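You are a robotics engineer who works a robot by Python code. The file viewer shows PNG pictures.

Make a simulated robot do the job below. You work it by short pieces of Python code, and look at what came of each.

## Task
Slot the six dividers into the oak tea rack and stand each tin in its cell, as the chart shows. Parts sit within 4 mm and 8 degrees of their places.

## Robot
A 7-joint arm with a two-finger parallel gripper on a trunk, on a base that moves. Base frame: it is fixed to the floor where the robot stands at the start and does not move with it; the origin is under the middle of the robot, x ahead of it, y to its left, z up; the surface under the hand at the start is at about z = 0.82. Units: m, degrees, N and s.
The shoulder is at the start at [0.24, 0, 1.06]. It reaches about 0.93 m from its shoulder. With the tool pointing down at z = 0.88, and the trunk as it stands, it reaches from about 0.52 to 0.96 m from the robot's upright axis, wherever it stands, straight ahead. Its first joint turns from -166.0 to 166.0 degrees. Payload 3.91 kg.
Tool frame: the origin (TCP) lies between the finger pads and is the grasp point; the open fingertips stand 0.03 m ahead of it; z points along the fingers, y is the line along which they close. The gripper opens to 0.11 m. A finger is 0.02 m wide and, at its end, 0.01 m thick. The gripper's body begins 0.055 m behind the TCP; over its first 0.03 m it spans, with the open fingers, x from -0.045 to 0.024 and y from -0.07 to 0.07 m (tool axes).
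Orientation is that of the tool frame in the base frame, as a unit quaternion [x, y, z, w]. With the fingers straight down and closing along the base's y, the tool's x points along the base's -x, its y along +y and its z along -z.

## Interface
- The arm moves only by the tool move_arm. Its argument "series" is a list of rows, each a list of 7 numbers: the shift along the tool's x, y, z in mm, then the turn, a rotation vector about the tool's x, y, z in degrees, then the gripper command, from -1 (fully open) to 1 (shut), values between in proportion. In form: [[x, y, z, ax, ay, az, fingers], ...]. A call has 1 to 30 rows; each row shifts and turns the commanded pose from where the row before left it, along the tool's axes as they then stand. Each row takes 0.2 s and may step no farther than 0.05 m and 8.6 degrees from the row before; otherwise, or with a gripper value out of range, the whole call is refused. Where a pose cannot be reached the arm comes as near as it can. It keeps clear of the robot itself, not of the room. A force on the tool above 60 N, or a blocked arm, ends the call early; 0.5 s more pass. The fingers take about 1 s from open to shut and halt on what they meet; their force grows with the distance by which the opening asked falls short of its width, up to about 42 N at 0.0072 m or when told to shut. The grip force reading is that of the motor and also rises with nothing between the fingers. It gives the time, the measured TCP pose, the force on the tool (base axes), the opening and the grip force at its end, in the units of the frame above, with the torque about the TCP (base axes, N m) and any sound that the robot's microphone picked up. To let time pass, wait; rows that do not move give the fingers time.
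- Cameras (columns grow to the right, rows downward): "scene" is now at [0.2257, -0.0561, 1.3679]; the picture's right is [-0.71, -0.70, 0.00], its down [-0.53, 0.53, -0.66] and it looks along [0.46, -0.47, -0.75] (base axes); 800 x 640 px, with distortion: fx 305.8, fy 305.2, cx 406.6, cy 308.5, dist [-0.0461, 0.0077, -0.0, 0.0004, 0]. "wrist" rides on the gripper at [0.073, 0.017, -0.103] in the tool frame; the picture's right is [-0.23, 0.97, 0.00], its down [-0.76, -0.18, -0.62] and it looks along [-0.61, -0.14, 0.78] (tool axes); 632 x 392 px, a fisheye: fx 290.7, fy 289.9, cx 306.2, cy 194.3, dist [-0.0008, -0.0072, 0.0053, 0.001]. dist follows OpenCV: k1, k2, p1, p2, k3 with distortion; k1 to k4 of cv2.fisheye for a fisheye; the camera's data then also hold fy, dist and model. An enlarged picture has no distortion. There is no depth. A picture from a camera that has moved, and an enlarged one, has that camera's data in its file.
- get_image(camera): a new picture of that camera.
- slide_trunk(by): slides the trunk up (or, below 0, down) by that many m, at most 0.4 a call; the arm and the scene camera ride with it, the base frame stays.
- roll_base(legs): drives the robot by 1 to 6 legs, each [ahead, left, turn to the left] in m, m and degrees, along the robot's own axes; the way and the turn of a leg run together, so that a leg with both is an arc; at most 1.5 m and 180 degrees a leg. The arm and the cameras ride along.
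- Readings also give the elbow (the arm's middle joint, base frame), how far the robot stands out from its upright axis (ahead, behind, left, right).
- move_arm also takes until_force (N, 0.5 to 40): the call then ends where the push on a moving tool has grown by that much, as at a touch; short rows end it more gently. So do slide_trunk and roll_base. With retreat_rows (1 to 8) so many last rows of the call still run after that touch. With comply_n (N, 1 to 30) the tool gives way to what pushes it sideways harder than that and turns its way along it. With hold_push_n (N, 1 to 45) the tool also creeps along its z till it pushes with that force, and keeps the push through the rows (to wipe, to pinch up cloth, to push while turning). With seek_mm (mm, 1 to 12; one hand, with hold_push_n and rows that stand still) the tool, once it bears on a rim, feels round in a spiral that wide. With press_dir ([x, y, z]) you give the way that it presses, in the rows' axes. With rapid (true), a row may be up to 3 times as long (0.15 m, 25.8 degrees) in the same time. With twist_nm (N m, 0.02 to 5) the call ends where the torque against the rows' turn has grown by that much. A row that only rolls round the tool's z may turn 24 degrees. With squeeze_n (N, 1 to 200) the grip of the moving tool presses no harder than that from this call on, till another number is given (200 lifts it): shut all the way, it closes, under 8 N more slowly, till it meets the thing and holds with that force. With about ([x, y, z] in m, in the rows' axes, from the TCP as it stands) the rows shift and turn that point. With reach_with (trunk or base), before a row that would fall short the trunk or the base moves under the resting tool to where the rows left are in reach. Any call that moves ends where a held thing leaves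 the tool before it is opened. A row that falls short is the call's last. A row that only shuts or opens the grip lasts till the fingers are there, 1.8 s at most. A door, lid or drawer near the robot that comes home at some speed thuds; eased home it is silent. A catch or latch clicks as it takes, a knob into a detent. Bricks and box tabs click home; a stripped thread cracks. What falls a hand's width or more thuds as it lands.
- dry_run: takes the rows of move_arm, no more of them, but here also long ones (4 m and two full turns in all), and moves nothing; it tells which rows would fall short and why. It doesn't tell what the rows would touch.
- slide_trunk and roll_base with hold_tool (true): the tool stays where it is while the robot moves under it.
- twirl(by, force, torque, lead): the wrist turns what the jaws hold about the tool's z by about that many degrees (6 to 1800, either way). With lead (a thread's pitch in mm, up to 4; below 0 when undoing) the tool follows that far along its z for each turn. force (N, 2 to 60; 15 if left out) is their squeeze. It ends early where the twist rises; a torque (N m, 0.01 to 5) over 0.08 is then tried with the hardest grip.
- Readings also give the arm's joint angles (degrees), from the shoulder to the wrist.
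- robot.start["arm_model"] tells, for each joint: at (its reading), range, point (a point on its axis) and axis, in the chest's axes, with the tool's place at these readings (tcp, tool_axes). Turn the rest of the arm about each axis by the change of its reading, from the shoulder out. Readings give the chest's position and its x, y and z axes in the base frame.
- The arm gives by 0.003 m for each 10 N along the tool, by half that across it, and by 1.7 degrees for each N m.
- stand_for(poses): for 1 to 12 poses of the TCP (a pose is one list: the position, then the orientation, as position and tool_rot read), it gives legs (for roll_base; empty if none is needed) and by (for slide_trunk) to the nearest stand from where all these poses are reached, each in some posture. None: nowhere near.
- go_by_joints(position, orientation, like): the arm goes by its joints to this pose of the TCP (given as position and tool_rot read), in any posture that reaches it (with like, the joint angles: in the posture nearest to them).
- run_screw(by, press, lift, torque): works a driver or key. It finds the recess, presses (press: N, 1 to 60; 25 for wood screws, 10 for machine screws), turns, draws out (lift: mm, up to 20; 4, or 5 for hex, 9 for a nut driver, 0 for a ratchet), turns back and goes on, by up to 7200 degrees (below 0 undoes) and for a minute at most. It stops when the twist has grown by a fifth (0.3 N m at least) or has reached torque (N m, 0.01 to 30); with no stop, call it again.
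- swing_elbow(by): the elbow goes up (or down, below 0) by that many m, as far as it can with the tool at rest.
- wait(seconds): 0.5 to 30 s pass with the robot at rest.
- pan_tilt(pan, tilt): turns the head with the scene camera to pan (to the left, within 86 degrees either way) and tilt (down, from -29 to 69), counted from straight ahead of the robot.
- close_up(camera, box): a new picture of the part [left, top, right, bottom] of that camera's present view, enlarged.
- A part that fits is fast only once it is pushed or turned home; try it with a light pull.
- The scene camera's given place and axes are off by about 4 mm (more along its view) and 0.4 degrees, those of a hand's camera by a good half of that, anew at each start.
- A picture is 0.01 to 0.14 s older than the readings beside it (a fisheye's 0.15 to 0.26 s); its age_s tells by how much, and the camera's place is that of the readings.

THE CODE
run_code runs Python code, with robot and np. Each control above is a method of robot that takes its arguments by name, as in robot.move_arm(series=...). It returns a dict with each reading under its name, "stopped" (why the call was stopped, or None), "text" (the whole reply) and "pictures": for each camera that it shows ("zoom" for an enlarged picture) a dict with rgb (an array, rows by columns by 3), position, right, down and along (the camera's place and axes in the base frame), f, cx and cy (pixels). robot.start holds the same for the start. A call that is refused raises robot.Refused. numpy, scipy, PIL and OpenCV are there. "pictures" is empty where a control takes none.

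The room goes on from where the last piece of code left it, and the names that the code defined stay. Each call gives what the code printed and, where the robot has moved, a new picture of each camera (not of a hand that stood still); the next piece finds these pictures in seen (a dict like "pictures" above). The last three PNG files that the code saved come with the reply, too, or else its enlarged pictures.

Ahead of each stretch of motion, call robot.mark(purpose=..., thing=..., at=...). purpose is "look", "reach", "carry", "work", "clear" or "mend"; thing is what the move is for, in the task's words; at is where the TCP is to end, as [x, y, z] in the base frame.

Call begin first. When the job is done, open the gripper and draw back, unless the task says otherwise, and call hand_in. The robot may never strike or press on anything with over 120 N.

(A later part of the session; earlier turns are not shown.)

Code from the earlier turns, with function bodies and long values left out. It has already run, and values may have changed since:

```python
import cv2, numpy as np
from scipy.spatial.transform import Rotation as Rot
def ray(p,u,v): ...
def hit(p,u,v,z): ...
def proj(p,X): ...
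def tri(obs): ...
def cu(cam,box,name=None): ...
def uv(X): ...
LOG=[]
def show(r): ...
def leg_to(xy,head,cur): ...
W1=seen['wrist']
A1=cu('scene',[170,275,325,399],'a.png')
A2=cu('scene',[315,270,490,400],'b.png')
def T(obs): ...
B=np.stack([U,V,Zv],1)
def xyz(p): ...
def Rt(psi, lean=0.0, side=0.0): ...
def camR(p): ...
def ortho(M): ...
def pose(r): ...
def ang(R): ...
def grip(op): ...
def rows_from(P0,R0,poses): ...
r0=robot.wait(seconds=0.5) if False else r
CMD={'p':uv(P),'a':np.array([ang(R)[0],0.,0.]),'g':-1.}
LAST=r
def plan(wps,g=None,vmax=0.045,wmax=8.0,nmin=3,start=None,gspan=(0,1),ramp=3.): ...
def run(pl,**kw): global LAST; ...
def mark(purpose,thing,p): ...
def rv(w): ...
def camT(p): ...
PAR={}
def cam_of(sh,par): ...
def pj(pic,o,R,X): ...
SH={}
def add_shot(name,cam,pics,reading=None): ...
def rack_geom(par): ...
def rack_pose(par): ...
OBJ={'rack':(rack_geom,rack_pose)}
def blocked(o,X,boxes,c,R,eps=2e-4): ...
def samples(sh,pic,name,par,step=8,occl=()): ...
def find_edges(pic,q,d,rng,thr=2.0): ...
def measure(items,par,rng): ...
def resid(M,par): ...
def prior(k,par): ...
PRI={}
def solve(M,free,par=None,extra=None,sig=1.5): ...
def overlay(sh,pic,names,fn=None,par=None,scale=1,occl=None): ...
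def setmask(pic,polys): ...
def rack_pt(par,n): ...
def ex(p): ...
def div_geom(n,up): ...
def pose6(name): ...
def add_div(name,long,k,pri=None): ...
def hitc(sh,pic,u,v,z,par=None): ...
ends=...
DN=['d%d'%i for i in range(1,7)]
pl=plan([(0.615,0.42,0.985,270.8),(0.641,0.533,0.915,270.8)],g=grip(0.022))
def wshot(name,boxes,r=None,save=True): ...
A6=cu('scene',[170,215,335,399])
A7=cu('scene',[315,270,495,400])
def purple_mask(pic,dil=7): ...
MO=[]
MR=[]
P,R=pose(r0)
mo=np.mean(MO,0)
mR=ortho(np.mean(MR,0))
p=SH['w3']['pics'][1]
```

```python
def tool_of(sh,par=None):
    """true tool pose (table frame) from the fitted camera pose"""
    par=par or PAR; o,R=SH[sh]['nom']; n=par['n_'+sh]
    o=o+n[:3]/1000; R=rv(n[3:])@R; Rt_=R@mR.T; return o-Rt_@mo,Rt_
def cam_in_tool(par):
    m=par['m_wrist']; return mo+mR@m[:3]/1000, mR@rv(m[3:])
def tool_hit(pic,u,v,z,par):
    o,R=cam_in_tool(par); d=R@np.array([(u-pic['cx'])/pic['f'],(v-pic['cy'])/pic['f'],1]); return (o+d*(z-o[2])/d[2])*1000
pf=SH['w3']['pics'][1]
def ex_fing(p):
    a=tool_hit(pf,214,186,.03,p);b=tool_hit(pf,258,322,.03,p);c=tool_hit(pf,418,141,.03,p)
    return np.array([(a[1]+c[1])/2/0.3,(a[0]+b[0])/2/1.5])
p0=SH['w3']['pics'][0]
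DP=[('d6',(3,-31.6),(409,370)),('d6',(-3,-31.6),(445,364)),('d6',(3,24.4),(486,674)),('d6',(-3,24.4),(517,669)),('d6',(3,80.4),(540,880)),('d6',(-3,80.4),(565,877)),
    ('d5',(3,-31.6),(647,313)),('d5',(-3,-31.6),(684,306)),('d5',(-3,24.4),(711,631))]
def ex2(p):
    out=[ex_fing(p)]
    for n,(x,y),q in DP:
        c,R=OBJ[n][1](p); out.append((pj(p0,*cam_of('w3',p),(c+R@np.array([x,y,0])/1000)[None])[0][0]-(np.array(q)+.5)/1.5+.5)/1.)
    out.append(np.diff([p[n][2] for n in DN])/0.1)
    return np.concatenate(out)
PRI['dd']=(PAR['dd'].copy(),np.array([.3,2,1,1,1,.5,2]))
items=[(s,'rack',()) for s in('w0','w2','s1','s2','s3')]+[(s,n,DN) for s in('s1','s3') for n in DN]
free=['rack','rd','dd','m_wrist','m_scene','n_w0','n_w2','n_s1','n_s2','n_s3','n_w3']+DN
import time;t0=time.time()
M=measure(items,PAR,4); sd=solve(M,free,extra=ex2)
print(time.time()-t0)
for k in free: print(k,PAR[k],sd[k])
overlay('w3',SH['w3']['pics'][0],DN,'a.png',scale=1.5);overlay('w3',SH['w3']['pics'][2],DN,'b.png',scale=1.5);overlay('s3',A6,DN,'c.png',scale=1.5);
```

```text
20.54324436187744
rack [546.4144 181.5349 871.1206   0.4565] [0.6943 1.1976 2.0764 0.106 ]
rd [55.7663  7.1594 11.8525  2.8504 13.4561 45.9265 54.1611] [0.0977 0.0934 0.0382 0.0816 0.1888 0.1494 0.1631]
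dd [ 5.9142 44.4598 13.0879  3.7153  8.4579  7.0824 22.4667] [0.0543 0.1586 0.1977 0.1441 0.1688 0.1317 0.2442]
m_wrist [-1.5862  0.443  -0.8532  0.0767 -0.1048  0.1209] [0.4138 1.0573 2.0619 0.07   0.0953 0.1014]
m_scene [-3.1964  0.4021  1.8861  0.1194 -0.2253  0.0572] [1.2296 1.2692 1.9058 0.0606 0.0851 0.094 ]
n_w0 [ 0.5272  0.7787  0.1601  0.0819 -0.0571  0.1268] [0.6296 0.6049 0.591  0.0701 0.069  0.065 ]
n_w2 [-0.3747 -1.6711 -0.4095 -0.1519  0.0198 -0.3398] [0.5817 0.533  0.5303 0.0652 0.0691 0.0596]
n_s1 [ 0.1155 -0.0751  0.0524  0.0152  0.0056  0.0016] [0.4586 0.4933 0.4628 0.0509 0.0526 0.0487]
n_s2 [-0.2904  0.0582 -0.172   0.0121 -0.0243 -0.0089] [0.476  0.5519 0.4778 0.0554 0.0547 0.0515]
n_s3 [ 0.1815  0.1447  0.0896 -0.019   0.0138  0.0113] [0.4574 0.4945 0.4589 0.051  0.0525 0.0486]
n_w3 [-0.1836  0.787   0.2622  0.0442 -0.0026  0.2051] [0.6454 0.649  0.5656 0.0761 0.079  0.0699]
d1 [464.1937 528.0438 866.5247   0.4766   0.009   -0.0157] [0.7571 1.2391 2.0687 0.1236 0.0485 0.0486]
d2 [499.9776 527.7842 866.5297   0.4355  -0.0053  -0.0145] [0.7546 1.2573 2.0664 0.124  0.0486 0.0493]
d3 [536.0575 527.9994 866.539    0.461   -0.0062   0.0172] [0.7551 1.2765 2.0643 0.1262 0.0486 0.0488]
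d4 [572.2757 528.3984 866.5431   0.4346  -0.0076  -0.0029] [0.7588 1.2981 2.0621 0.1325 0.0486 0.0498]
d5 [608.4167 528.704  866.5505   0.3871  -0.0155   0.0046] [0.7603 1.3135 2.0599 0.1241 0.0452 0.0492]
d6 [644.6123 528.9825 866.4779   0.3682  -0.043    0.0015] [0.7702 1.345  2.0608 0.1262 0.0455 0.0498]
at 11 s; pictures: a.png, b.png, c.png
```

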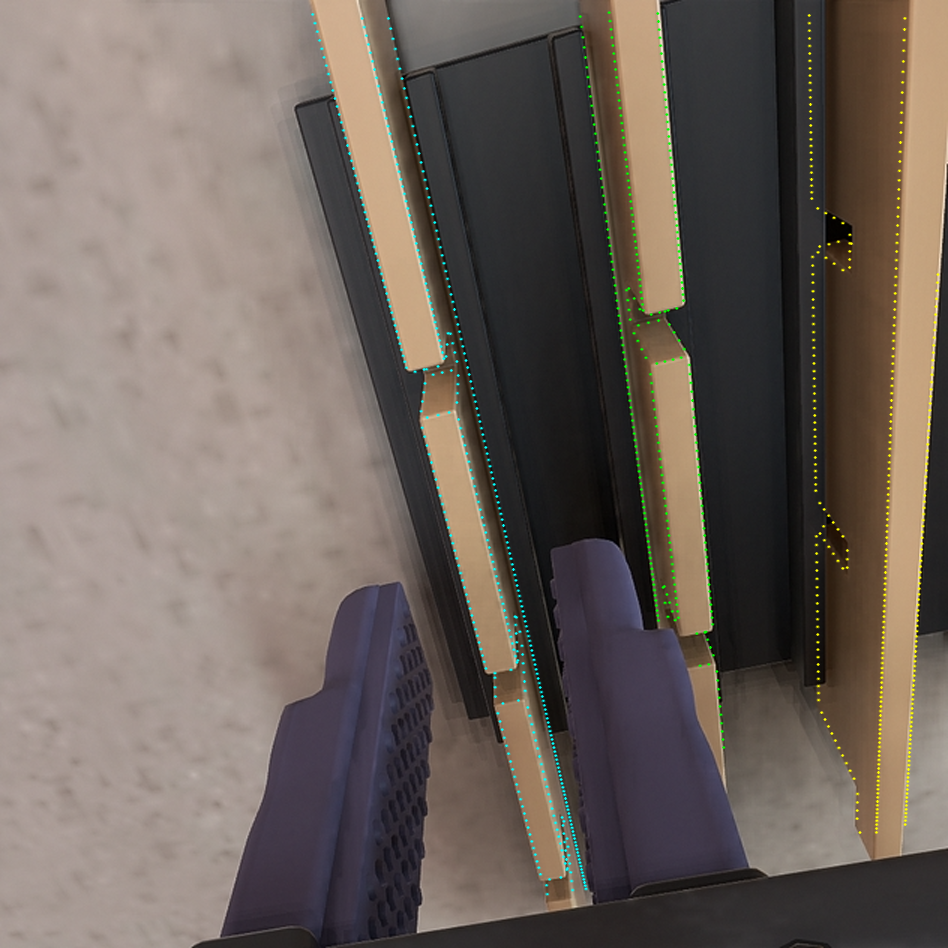

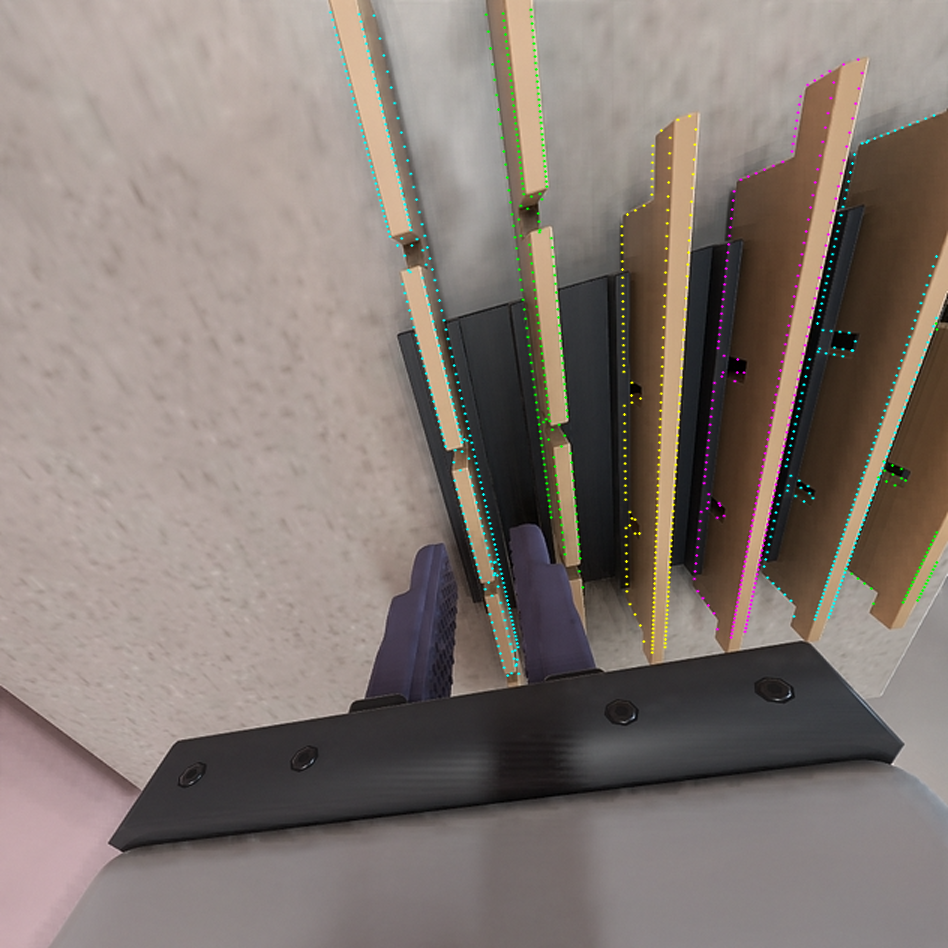

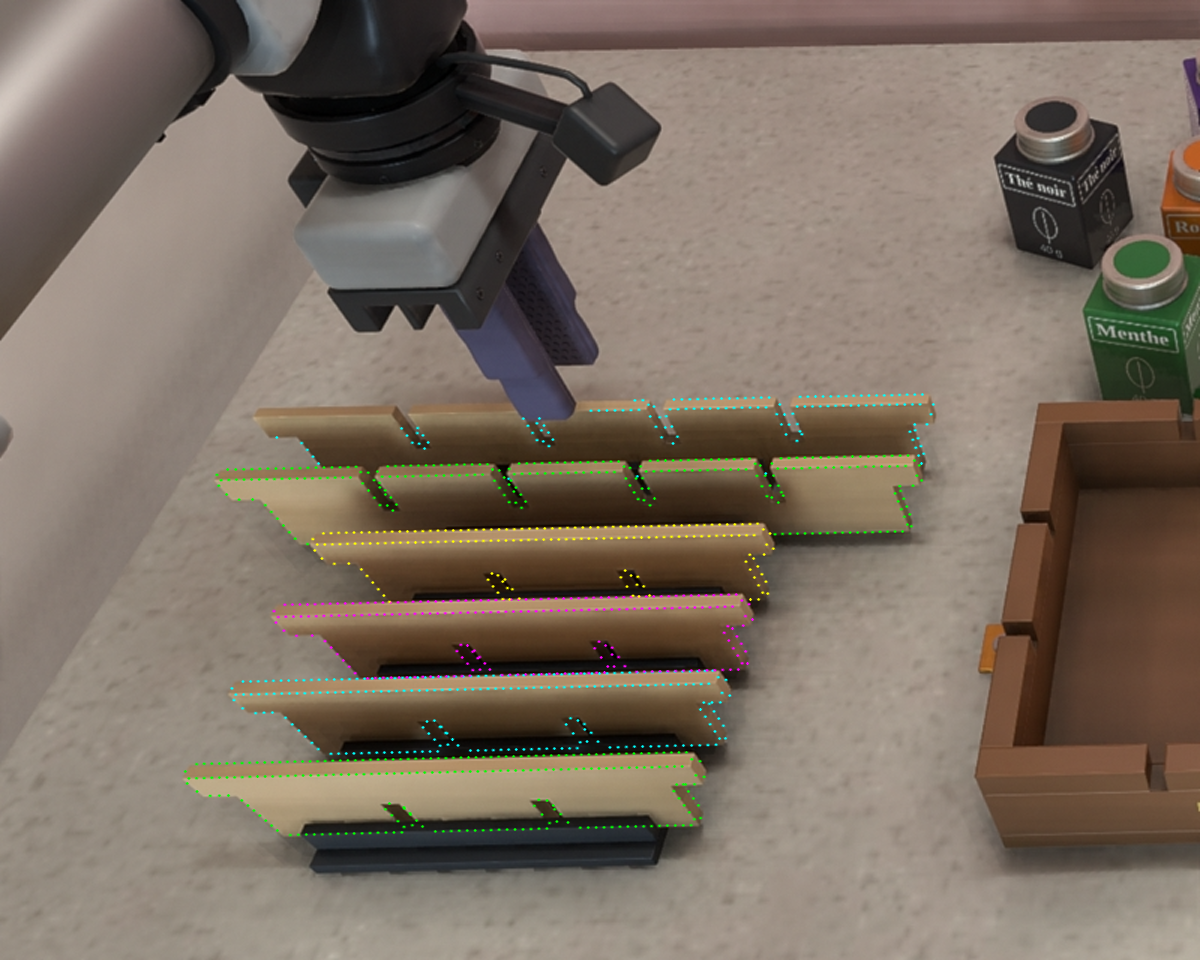

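```python
NS=np.array([.9,.9,.9,.18,.18,.18])
PRI['rd']=(np.array([56,7.2,12,3,13.5,46,54.]),np.array([.1,.5,.5,.5,1,1,1]))
def ex3(p): return np.concatenate([ex_fing(p),np.diff([p[n][2] for n in DN])/0.1])
items2=items+[('w3',n,DN) for n in DN]
for n in DN: PRI[n]=(np.r_[PAR[n][:4],0,0],np.array([20,20,20,3,.05,.3]))
M=measure(items2,PAR,3); sd=solve(M,free,extra=ex3)
for k in free: print(k,PAR[k],sd[k])
for s in('w2','w3'):
    o,R=tool_of(s); print(s,o,ang(B@R), 'reading',uv(SH[s]['r']['position']) if SH[s]['r'] else None)
```

```text
rack [546.6321 181.844  870.639    0.4099] [0.795  1.3474 2.1281 0.1213]
rd [55.8775  7.1689 11.8886  2.8347 13.459  45.9391 54.2967] [0.0782 0.092  0.0367 0.0785 0.1841 0.132  0.1487]
dd [ 5.8969 44.6399 13.1476  3.8495  8.3862  7.1279 22.5404] [0.0234 0.1559 0.1778 0.1155 0.1344 0.0773 0.1973]
m_wrist [-1.9629  0.0825 -0.3638 -0.014   0.0063  0.0876] [0.45   1.0682 2.1761 0.1019 0.1162 0.1253]
m_scene [-3.5895  0.5628  0.9957  0.1192 -0.1996  0.0864] [1.4449 1.3504 1.9879 0.1068 0.1265 0.1339]
n_w0 [ 0.4276  0.0599 -0.3651  0.0773 -0.1026  0.1498] [0.7834 0.7648 0.7409 0.1242 0.1224 0.1099]
n_w2 [-0.6205 -1.664   0.4119 -0.257  -0.0035 -0.4879] [0.7145 0.6346 0.6182 0.1029 0.108  0.1011]
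n_s1 [ 0.1378 -0.1525  0.0648  0.0319  0.001   0.0131] [0.5702 0.6105 0.575  0.1036 0.1046 0.1024]
n_s2 [-0.3886  0.1623 -0.2687  0.0235 -0.042  -0.0165] [0.5923 0.7011 0.5944 0.1077 0.1065 0.1044]
n_s3 [ 0.2412  0.228   0.1628 -0.0137  0.0161  0.0159] [0.5692 0.6146 0.5712 0.1038 0.1045 0.1024]
n_w3 [ 0.2111  1.3582 -0.0041  0.1597  0.1139  0.3198] [0.804  0.7303 0.6609 0.1142 0.1188 0.1043]
d1 [464.0261 528.7907 866.6401   0.4687   0.0135  -0.2617] [0.9413 1.3771 2.1315 0.1367 0.0476 0.1649]
d2 [499.9231 528.702  866.6149   0.3864  -0.0011  -0.2662] [0.9363 1.3891 2.1297 0.1347 0.0454 0.1933]
d3 [536.1064 528.9457 866.5897   0.3938  -0.0164   0.0264] [0.9329 1.409  2.1289 0.1342 0.0437 0.1551]
d4 [572.3247 529.1418 866.6209   0.395   -0.0065   0.1137] [0.9307 1.4311 2.1284 0.132  0.0427 0.1416]
d5 [608.5154 529.436  866.6277   0.3697  -0.0036  -0.0399] [0.9337 1.4547 2.1278 0.1292 0.0392 0.0983]
d6 [644.7808 529.6987 866.5607   0.3528  -0.0253   0.1509] [0.9421 1.4862 2.1277 0.1299 0.0407 0.1015]
w2 [0.5405 0.0804 1.0613] [269.5722   0.2123  -0.1456] reading None
w3 [0.6428 0.5316 0.9158] [270.9164  -0.2106  -0.2657] reading [0.643  0.5299 0.9156]
at 11 s; pictures: none, as the robot has not moved
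```

```python
def sync(sh):
    o,R=tool_of(sh); a=ang(B@R); a[0]+=360*round((CMD['a'][0]-a[0])/360); CMD['p']=o.copy(); CMD['a']=a
def hold(pl,g,n=1): return pl+[(pl[-1][0].copy(),g)]*n
sync('w3')
k=PAR['d6']; tg=(k[0]/1000,k[1]/1000,k[2]/1000+0.006,270+k[3],0,0)
mark('reach','long divider',tg)
pl=plan([(tg[0],tg[1],0.900,*tg[3:]),tg],vmax=0.016)
r=run(hold(hold(pl,CMD['g']),1.))
pics=wshot('w4',[[190,10,420,240],[240,100,370,235],[90,10,520,250]])
```

```text
rows 7 stopped None t 12.8 
 at [0.6442 0.5289 0.8709] [270.118    0.3771   0.3467] err mm [-0.6238 -0.8165 -1.6607] 
 F [-0.1581  0.2739  0.2   ] T [ 0.0274  0.0158 -0.02  ] open 0.0055 41.8 
 q [-77.6, 92.5, 90.6, 79.8, 87.1, 89.5, 86.4] elbow [0.2816 0.5188 1.0755] chest z 1.0595
  | mean force: [0.15, -0.15, 0.06]
  | joints allow a turn about the tool's z of: [80.0, -260.0]
at 13 s; pictures: scene, wrist, a.png, b.png, c.png
```

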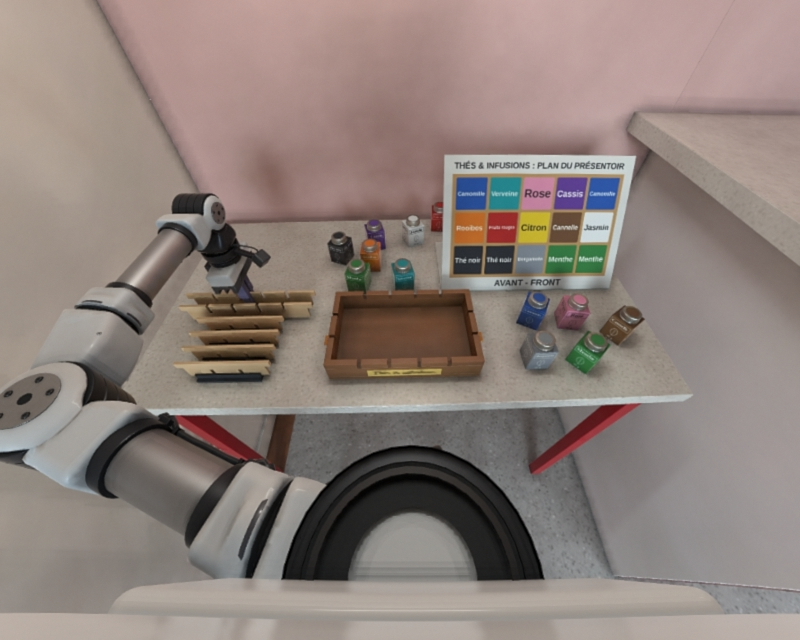

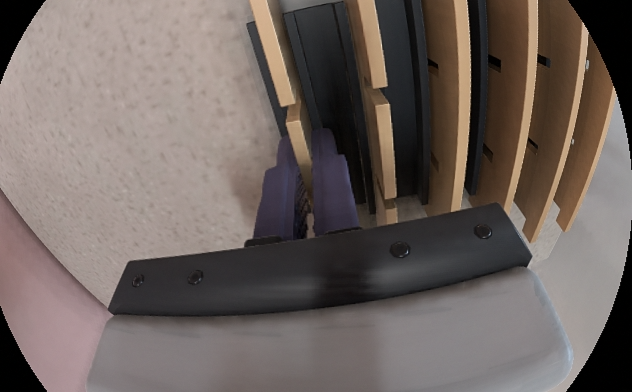

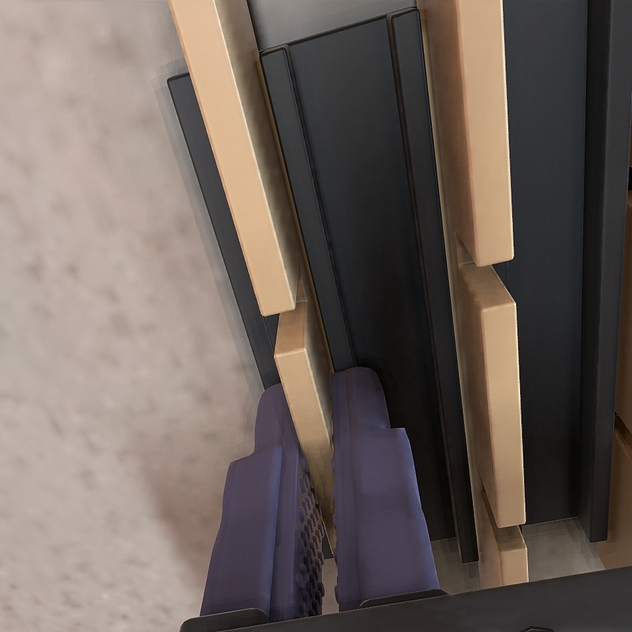

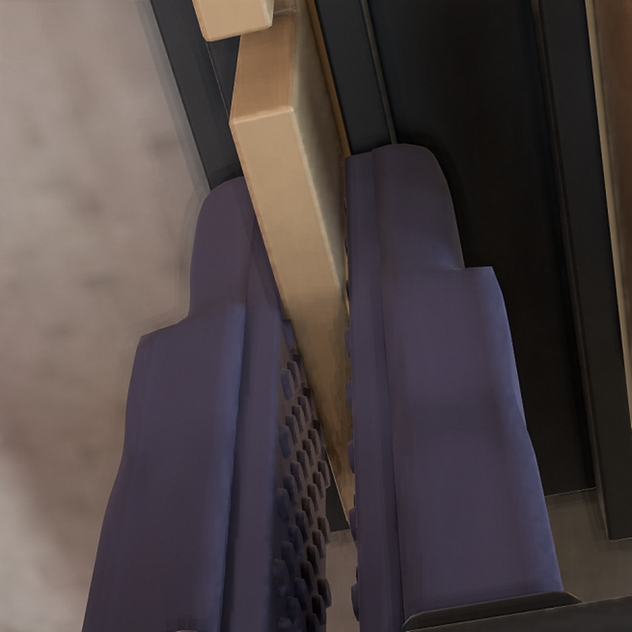

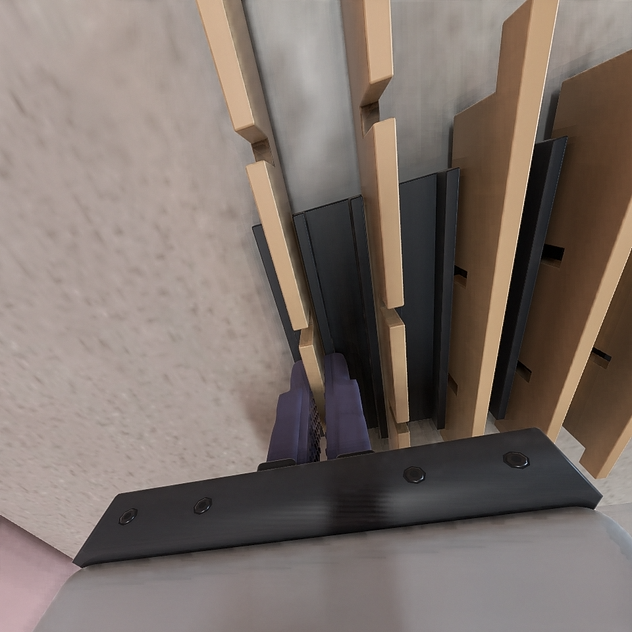

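```python
for p in SH['w4']['pics']: purple_mask(p)
OBJ['h6']=(OBJ['d6'][0],pose6('h6'));PAR['h6']=PAR['d6'].copy();PRI['h6']=(PAR['d6'].copy(),np.array([2,.5,.5,.5,.1,1.5]))
oc=DN[:5]+['h6']
it=[('w4',n,oc) for n in oc]
for rng in(12,6,3):
    M=measure(it,PAR,rng); sd=solve(M,['n_w4','h6'])
print(PAR['n_w4'],sd['n_w4'],PAR['h6'],sd['h6'])
o,R=tool_of('w4');print(o,ang(B@R))
def inhand(sh,name,par=None):
    par=par or PAR;o,R=tool_of(sh,par);c,Ro=OBJ[name][1](par); return R.T@(c-o),R.T@Ro
RH0=np.array([[0,-1,0],[-1,0,0],[0,0,-1.]])   # divider axes in tool frame for a perfect grip
c,Rh=inhand('w4','h6');print(c*1000,Rot.from_matrix(Rh@RH0.T).as_rotvec(degrees=True))
overlay('w4',SH['w4']['pics'][0],oc,'a.png',scale=1.5);overlay('w4',SH['w4']['pics'][2],oc,'b.png',scale=1.5);
```

```text
[-0.8812  3.0407 -1.8861  0.3952 -0.3446  0.1661] [0.0868 0.2502 0.1326 0.0984 0.0437 0.0318] [644.7577 530.6726 866.7964   0.2847  -0.0191  -0.6524] [0.0676 0.1753 0.3363 0.0512 0.0961 0.0696]
[0.6444 0.533  0.8697] [270.3891  -0.0129   0.7031]
[ 2.3158 -0.3239  2.9109] [-0.0507  0.0332  0.104 ]
at 13 s; pictures: a.png, b.png
```

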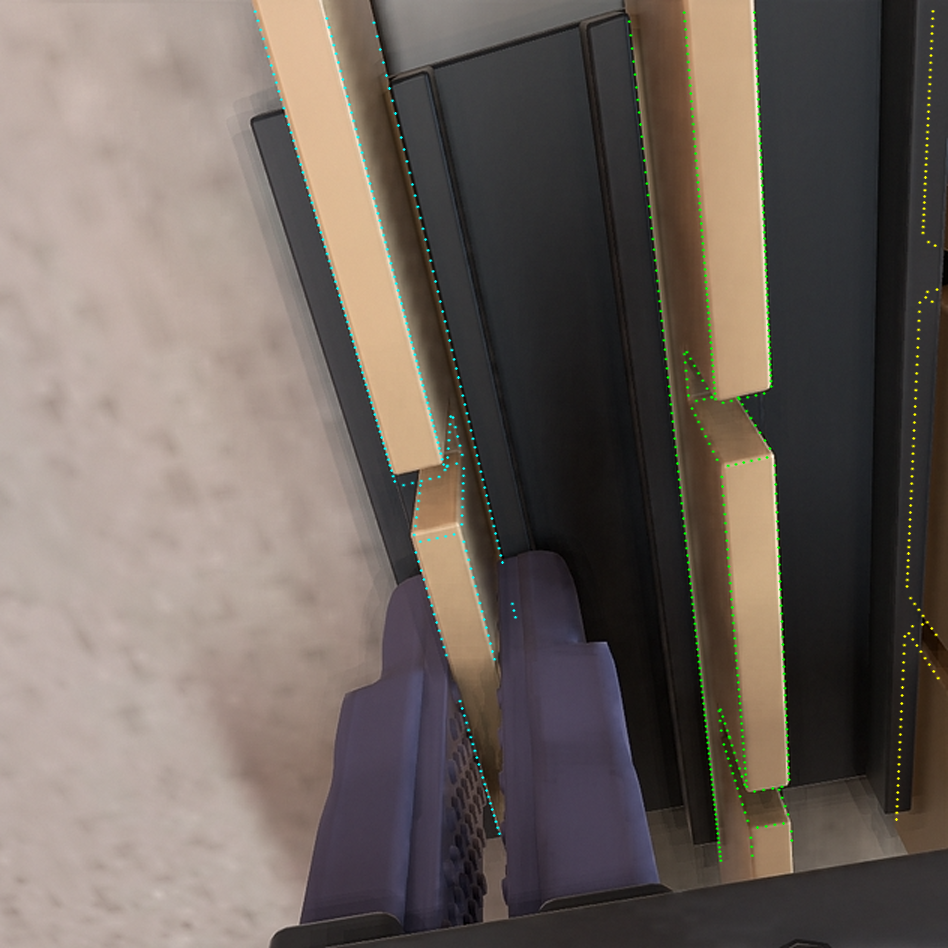

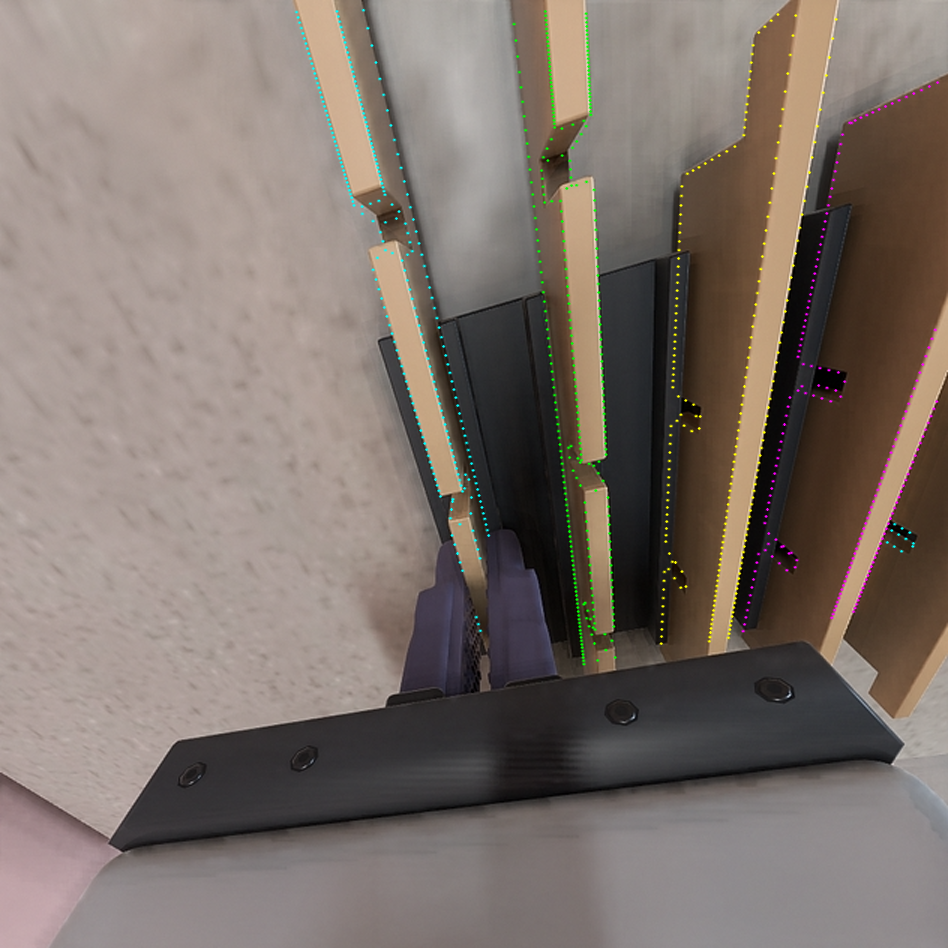

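```python
def solve(M,free,par=None,extra=None,sig=1.5,rs=0.8,nfev=20):
    par=PAR if par is None else par
    x0=np.concatenate([par[k] for k in free]); ix=np.cumsum([0]+[len(par[k]) for k in free])
    def un(x):
        p=dict(par); p.update({k:x0[ix[i]:ix[i+1]]+x[ix[i]:ix[i+1]] for i,k in enumerate(free)}); return p
    def raw(x):
        p=un(x); r=np.concatenate(resid(M,p)) if M else np.zeros(0)
        return r,np.concatenate([prior(k,p) for k in free]+([extra(p)] if extra else [])+[np.zeros(0)])
    x=np.zeros(len(x0))
    for outer in range(2):
        r,q=raw(x); Jr=np.zeros((len(r),len(x)));Jq=np.zeros((len(q),len(x)))
        for i in range(len(x)):
            d=x.copy();d[i]+=1e-3; r2,q2=raw(d); Jr[:,i]=(r2-r)/1e-3;Jq[:,i]=(q2-q)/1e-3
        dx=np.zeros(len(x))
        for s in ([rs*4,rs*2] if outer==0 else [])+[rs]*8:
            w=1/(1+((r+Jr@dx)/s)**2)/sig**2
            H=Jr.T@(Jr*w[:,None])+Jq.T@Jq+1e-9*np.eye(len(x)); dx=-np.linalg.solve(H,Jr.T@(w*r)+Jq.T@q)
        x=x+dx
    p=un(x); par.update({k:p[k].copy() for k in free}); sd=np.sqrt(np.diag(np.linalg.inv(H)))
    return {k:sd[ix[i]:ix[i+1]] for i,k in enumerate(free)}
def fit(items,free,rngs=(10,6,4,3),extra=None,par=None):
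    par=PAR if par is None else par
    for rng in rngs:
        M=measure(items,par,rng); sd=solve(M,free,par,extra=extra,rs=max(0.7,rng/4))
    R_=np.concatenate(resid(M,par)); print('n',len(R_),'med',np.median(np.abs(R_)).round(2))
    return sd
PAR['h6'][1]-=1.2
t0=time.time()
sd=fit(items2+it,free+['n_w4','h6'],rngs=(5,4,3),extra=ex3);print(time.time()-t0)
for k in free+['n_w4','h6']: print(k,PAR[k],sd[k])
for s in('w2','w3','w4'):
    o,R=tool_of(s); print(s,o,ang(B@R))
c,Rh=inhand('w4','h6');print(c*1000,Rot.from_matrix(Rh@RH0.T).as_rotvec(degrees=True))
overlay('w4',SH['w4']['pics'][0],oc,'a.png',scale=1.5);overlay('w4',SH['w4']['pics'][2],oc,'b.png',scale=1.5);
```

```text
n 8777 med 0.27
14.393182039260864
rack [547.1693 182.4401 869.8149   0.3647] [0.6528 0.6267 0.8036 0.0957]
rd [55.8225  7.1421 11.8762  2.8406 13.4266 45.9528 54.226 ] [0.0723 0.0874 0.0343 0.075  0.1755 0.1255 0.1425]
dd [ 5.8621 44.2789 13.1773  3.8942  8.2858  7.0803 22.4647] [0.0175 0.1311 0.1554 0.1014 0.122  0.05   0.1586]
m_wrist [-1.6643  0.2179  1.5536 -0.0856 -0.0311  0.0522] [0.397  0.5989 0.8156 0.0925 0.103  0.1091]
m_scene [-4.3786  0.7974  2.616   0.1263 -0.1809  0.1219] [1.099  0.8771 1.1116 0.1062 0.1182 0.1226]
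n_w0 [ 0.2089  0.0766 -0.3537  0.0804 -0.0274  0.1345] [0.7567 0.7522 0.7158 0.1179 0.1164 0.1004]
n_w2 [-0.3441 -2.1509  0.6931 -0.3246  0.0385 -0.5393] [0.6552 0.579  0.5551 0.094  0.1    0.0888]
n_s1 [ 0.1442 -0.1458  0.0563  0.0345  0.0012  0.0093] [0.567  0.6073 0.5722 0.1035 0.1044 0.1022]
n_s2 [-0.3708  0.1977 -0.273   0.0212 -0.0413 -0.0175] [0.587  0.697  0.5909 0.1075 0.1061 0.1042]
n_s3 [ 0.2296  0.2377  0.1377 -0.0123  0.0137  0.0128] [0.5662 0.612  0.5687 0.1038 0.1044 0.1022]
n_w3 [0.5958 0.0979 0.775  0.092  0.2047 0.2691] [0.5779 0.5439 0.5183 0.1042 0.1001 0.09  ]
d1 [464.6596 528.7491 866.2877   0.4175   0.0136  -0.1473] [0.69   0.548  0.5895 0.1114 0.0472 0.1523]
d2 [500.5062 528.721  866.2638   0.3335  -0.0007  -0.5047] [0.6807 0.5154 0.5807 0.1109 0.0451 0.1692]
d3 [536.6415 528.8384 866.2267   0.3256  -0.021    0.3504] [0.6736 0.4944 0.573  0.1094 0.0425 0.1295]
d4 [572.7789 529.0813 866.2518   0.3287  -0.0079   0.1187] [0.6681 0.4832 0.5698 0.1057 0.0415 0.1205]
d5 [608.9258 529.3614 866.2523   0.3021  -0.0024  -0.0147] [0.6677 0.4742 0.5688 0.1029 0.0376 0.0878]
d6 [645.1333 529.5842 866.1781   0.2808  -0.0377   0.2622] [0.6733 0.4868 0.5729 0.1049 0.0403 0.095 ]
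n_w4 [-0.5177  2.2824 -1.0644  0.2528 -0.2362  0.1298] [0.5742 0.5388 0.5238 0.1132 0.1044 0.092 ]
h6 [645.0166 529.5121 866.5707   0.2688  -0.0356  -0.5828] [0.6717 0.4623 0.4823 0.1121 0.0944 0.1117]
w2 [0.5408 0.0798 1.0615] [269.5208   0.2801  -0.1873]
w3 [0.6431 0.5302 0.9165] [270.8656  -0.144   -0.3574]
w4 [0.6446 0.532  0.8703] [270.3528   0.1288   0.5939]
[ 2.441  -0.3656  3.7486] [-0.0112 -0.0924  0.0849]
at 13 s; pictures: a.png, b.png
```

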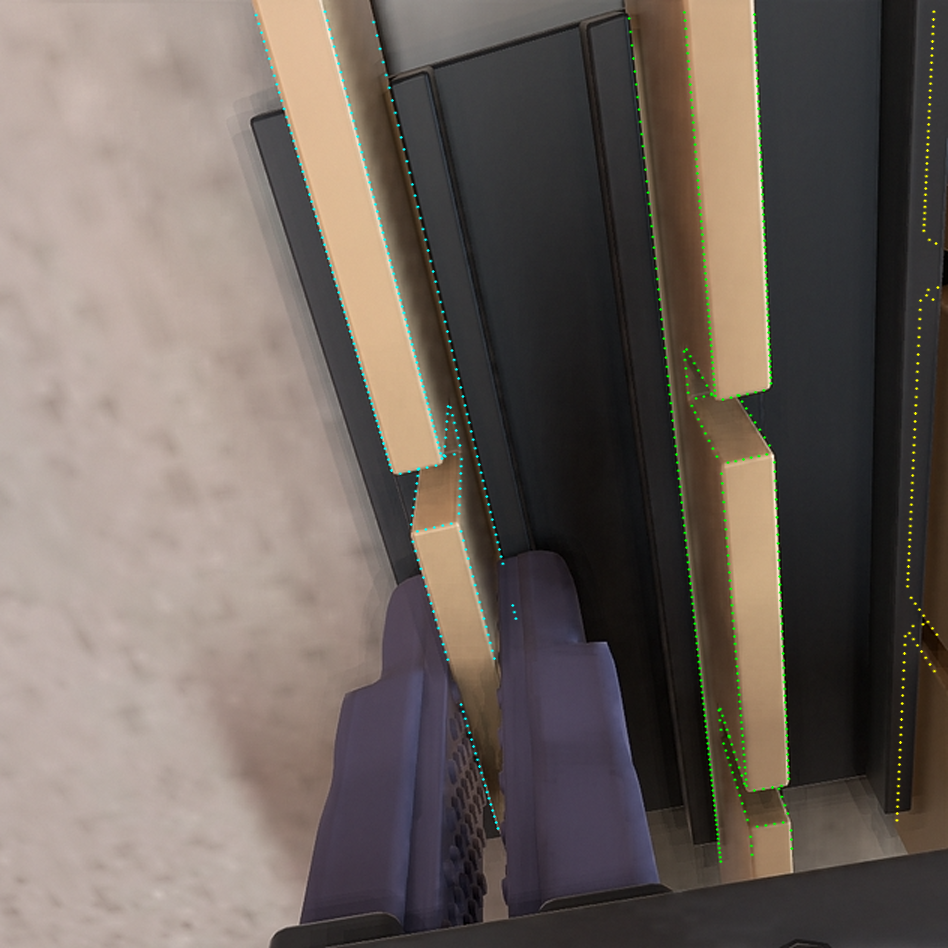

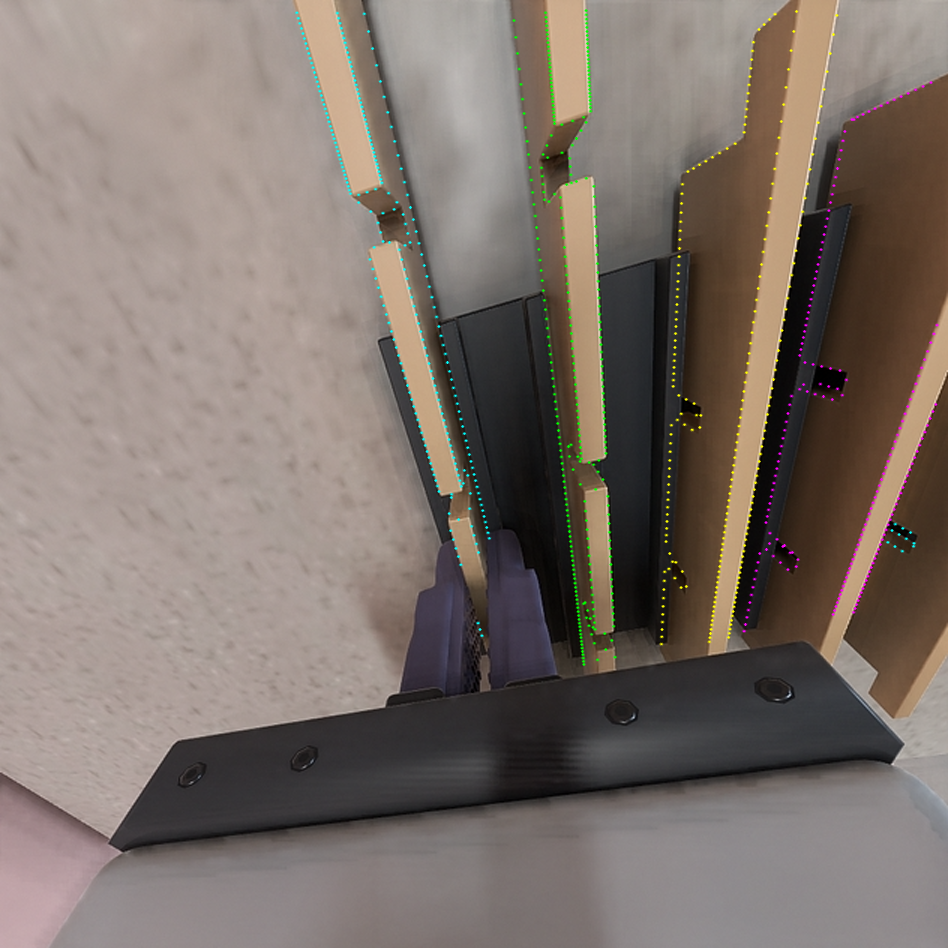

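```python
HAND={'c':c.copy(),'R':Rh.copy()}
def rackpt(x,y,z=0.):
    c,R=rack_pose(PAR); return c+R@np.array([x,y,z])
def tool_for(cw,yaw,hand=None):
    """tool pose (u,v,z,psi,lean,side) that puts the held part's origin at cw with the given yaw, level"""
    hand=hand or HAND; R=rv([0,0,yaw])@hand['R'].T; a=ang(B@R); a[0]+=360*round((CMD['a'][0]-a[0])/360)
    return np.r_[cw-R@hand['c'],a]
pit=PAR['rd'][0]/1000; hD=PAR['dd'][1]/1000
SLOT=rackpt(pit/2,0,0); SYAW=PAR['rack'][3]
tg=tool_for(SLOT+[0,0,hD+0.007],SYAW); print(tg)
p=CMD['p']
mark('carry','long divider',tool_for(SLOT,SYAW))
pl=plan([(p[0],p[1]-0.001,0.90),(p[0],p[1]-0.03,0.94),(tg[0]+0.01,tg[1]+0.07,0.953,*tg[3:]),(tg[0],tg[1]+0.002,tg[2]+0.016,*tg[3:]),tg],vmax=0.04,ramp=4)
r=run(pl)
pics=wshot('w5',[[190,10,420,240],[240,100,370,235],[90,10,520,250]])
```

```text
[  0.5747   0.1851   0.9248 270.4496   0.0924   0.0111]
rows 14 stopped None t 16.1 
 at [0.5729 0.1872 0.9252] [270.118    0.3771   0.3467] err mm [-1.7902  2.1495  0.3617] 
 F [0.4306 1.0884 0.7   ] T [-0.0133 -0.015   0.01  ] open 0.0055 42.0 
 q [-64.5, 101.6, 85.3, 121.1, 77.8, 87.5, 31.8] elbow [0.3527 0.4754 1.1339] chest z 1.0595
  | joints allow a turn about the tool's z of: [140.0, -210.0]
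at 16 s; pictures: scene, wrist, a.png, b.png, c.png
```

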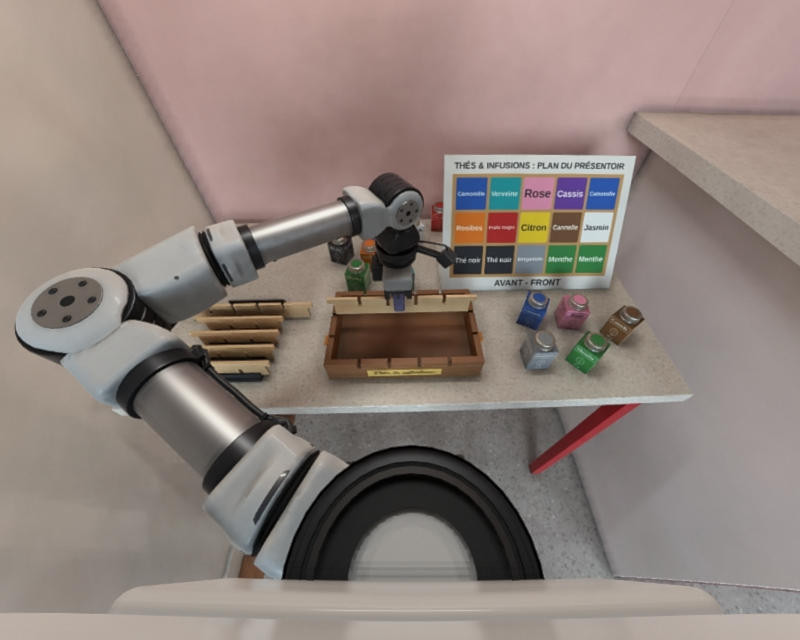

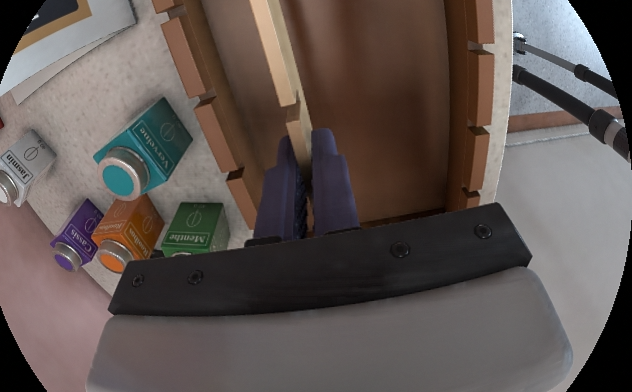

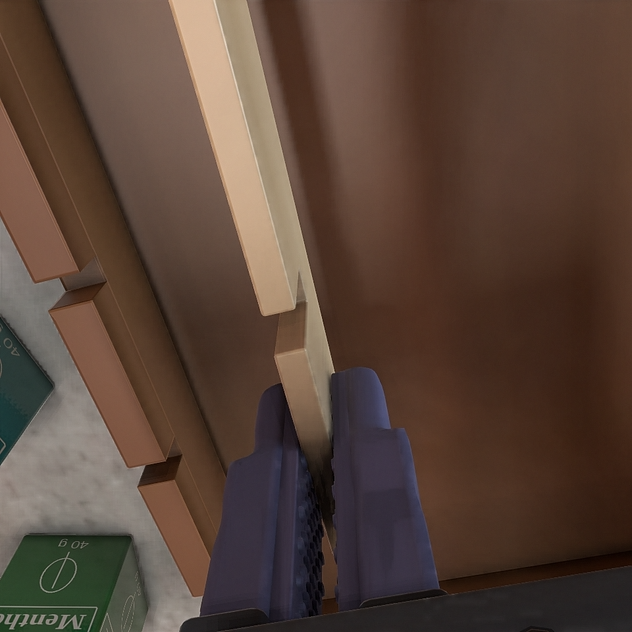

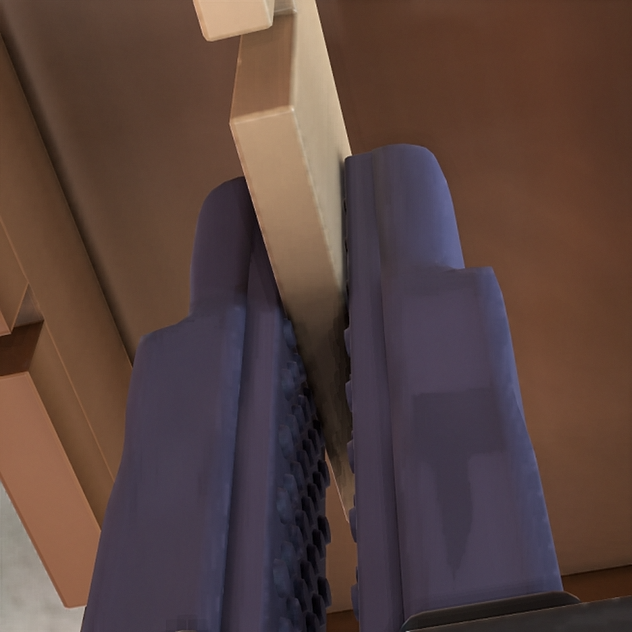

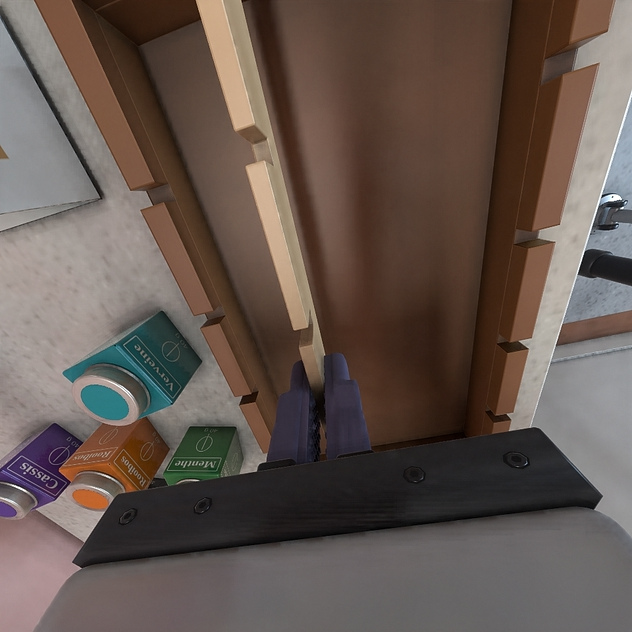

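```python
def add_w(sh,boxes):
    pics=[cu('wrist',b) for b in boxes]
    for p in pics: purple_mask(p)
    if sh in SH: SH[sh]['pics']+=pics
    else: add_shot(sh,'wrist',pics,LAST)
    return pics
def dark_mask(pic,dil=6):
    # robot parts in the head camera: anything not wood-coloured next to the hand is left to the robust loss; purple fingers masked
    purple_mask(pic,dil)
def held(name,sh,long):
    o,R=tool_of(sh); c=o+R@HAND['c']; Ro=R@HAND['R']
    e=Rot.from_matrix(Ro).as_euler('ZXY',degrees=True)
    OBJ[name]=(div_geom(5 if long else 3,long),pose6(name)); PAR[name]=np.r_[c*1000,e]; PRI.pop(name,None)
def ex_hand(sh,name,s=(.5,.2,.5,.15,.3,.1)):
    def f(p):
        c,Rh=inhand(sh,name,p); return np.r_[(c-HAND['c'])*1000,Rot.from_matrix(Rh@HAND['R'].T).as_rotvec(degrees=True)]/np.array(s)
    return f
def rel(name,slot,yaw):
    c,R=OBJ[name][1](PAR); Rs=rv([0,0,yaw]); d=Rs.T@(c-slot)*1000; e=Rot.from_matrix(Rs.T@R).as_euler('ZXY',degrees=True)
    print('across %.2f along %.2f up %.2f | yaw %.2f pitch %.2f roll %.2f'%(*d,*e)); return d,e
for p in SH['w5']['pics']: purple_mask(p)
add_w('w5',[[140,0,290,200],[400,0,520,210]])
held('h','w5',True)
sd=fit([('w5','rack',['h'])],['n_w5'],rngs=(20,12,6,3)); print(PAR['n_w5'],sd)
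held('h','w5',True)
pp=[cu('scene',[315,270,495,400]),cu('scene',[318,280,408,352]),cu('scene',[400,280,490,352])]
for p in pp: purple_mask(p)
add_shot('s5','scene',pp)
sd=fit([('w5','rack',['h']),('w5','h',['rack'])],['n_w5','h'],rngs=(5,3),extra=ex_hand('w5','h')); rel('h',SLOT,SYAW)
fit([('s5','rack',['h'])],['n_s5'],rngs=(6,3));print(PAR['n_s5'])
overlay('s5',pp[1],['rack','h'],'b.png');overlay('s5',pp[2],['rack','h'],'c.png')
sd=fit([(s,a,['rack','h']) for s in('w5','s5') for a in('rack','h')],['n_w5','n_s5','h'],rngs=(5,3),extra=ex_hand('w5','h')); rel('h',SLOT,SYAW);print(sd)
o,R=tool_of('w5');print(o,ang(B@R),ex_hand('w5','h',np.ones(6))(PAR))
overlay('w5',SH['w5']['pics'][2],['rack','h'],'a.png',scale=1.5);
```

```text
n 1182 med 0.41
[ 3.6476  1.0444 -0.2962  0.1044  0.2532  0.2328] {'n_w5': array([0.1742, 0.1051, 0.048 , 0.028 , 0.0467, 0.0163])}
n 1891 med 0.34
across 0.89 along 2.46 up 51.10 | yaw -0.04 pitch -0.25 roll -0.06
n 1122 med 0.32
[-0.3917 -0.0568 -0.5456  0.0221 -0.0719  0.0296]
n 3546 med 0.38
across 0.77 along 2.41 up 50.62 | yaw -0.12 pitch -1.28 roll -0.14
{'n_w5': array([0.1529, 0.086 , 0.0469, 0.0254, 0.041 , 0.0162]), 'n_s5': array([0.2524, 0.3564, 0.2184, 0.0259, 0.0283, 0.0208]), 'h': array([0.0858, 0.0486, 0.0988, 0.0296, 0.0478, 0.0544])}
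[0.5753 0.1874 0.9249] [270.493    0.2809   0.2924] [-0.0775 -0.0828  0.7772 -0.141   1.0882  0.1582]
at 16 s; pictures: b.png, c.png, a.png
```

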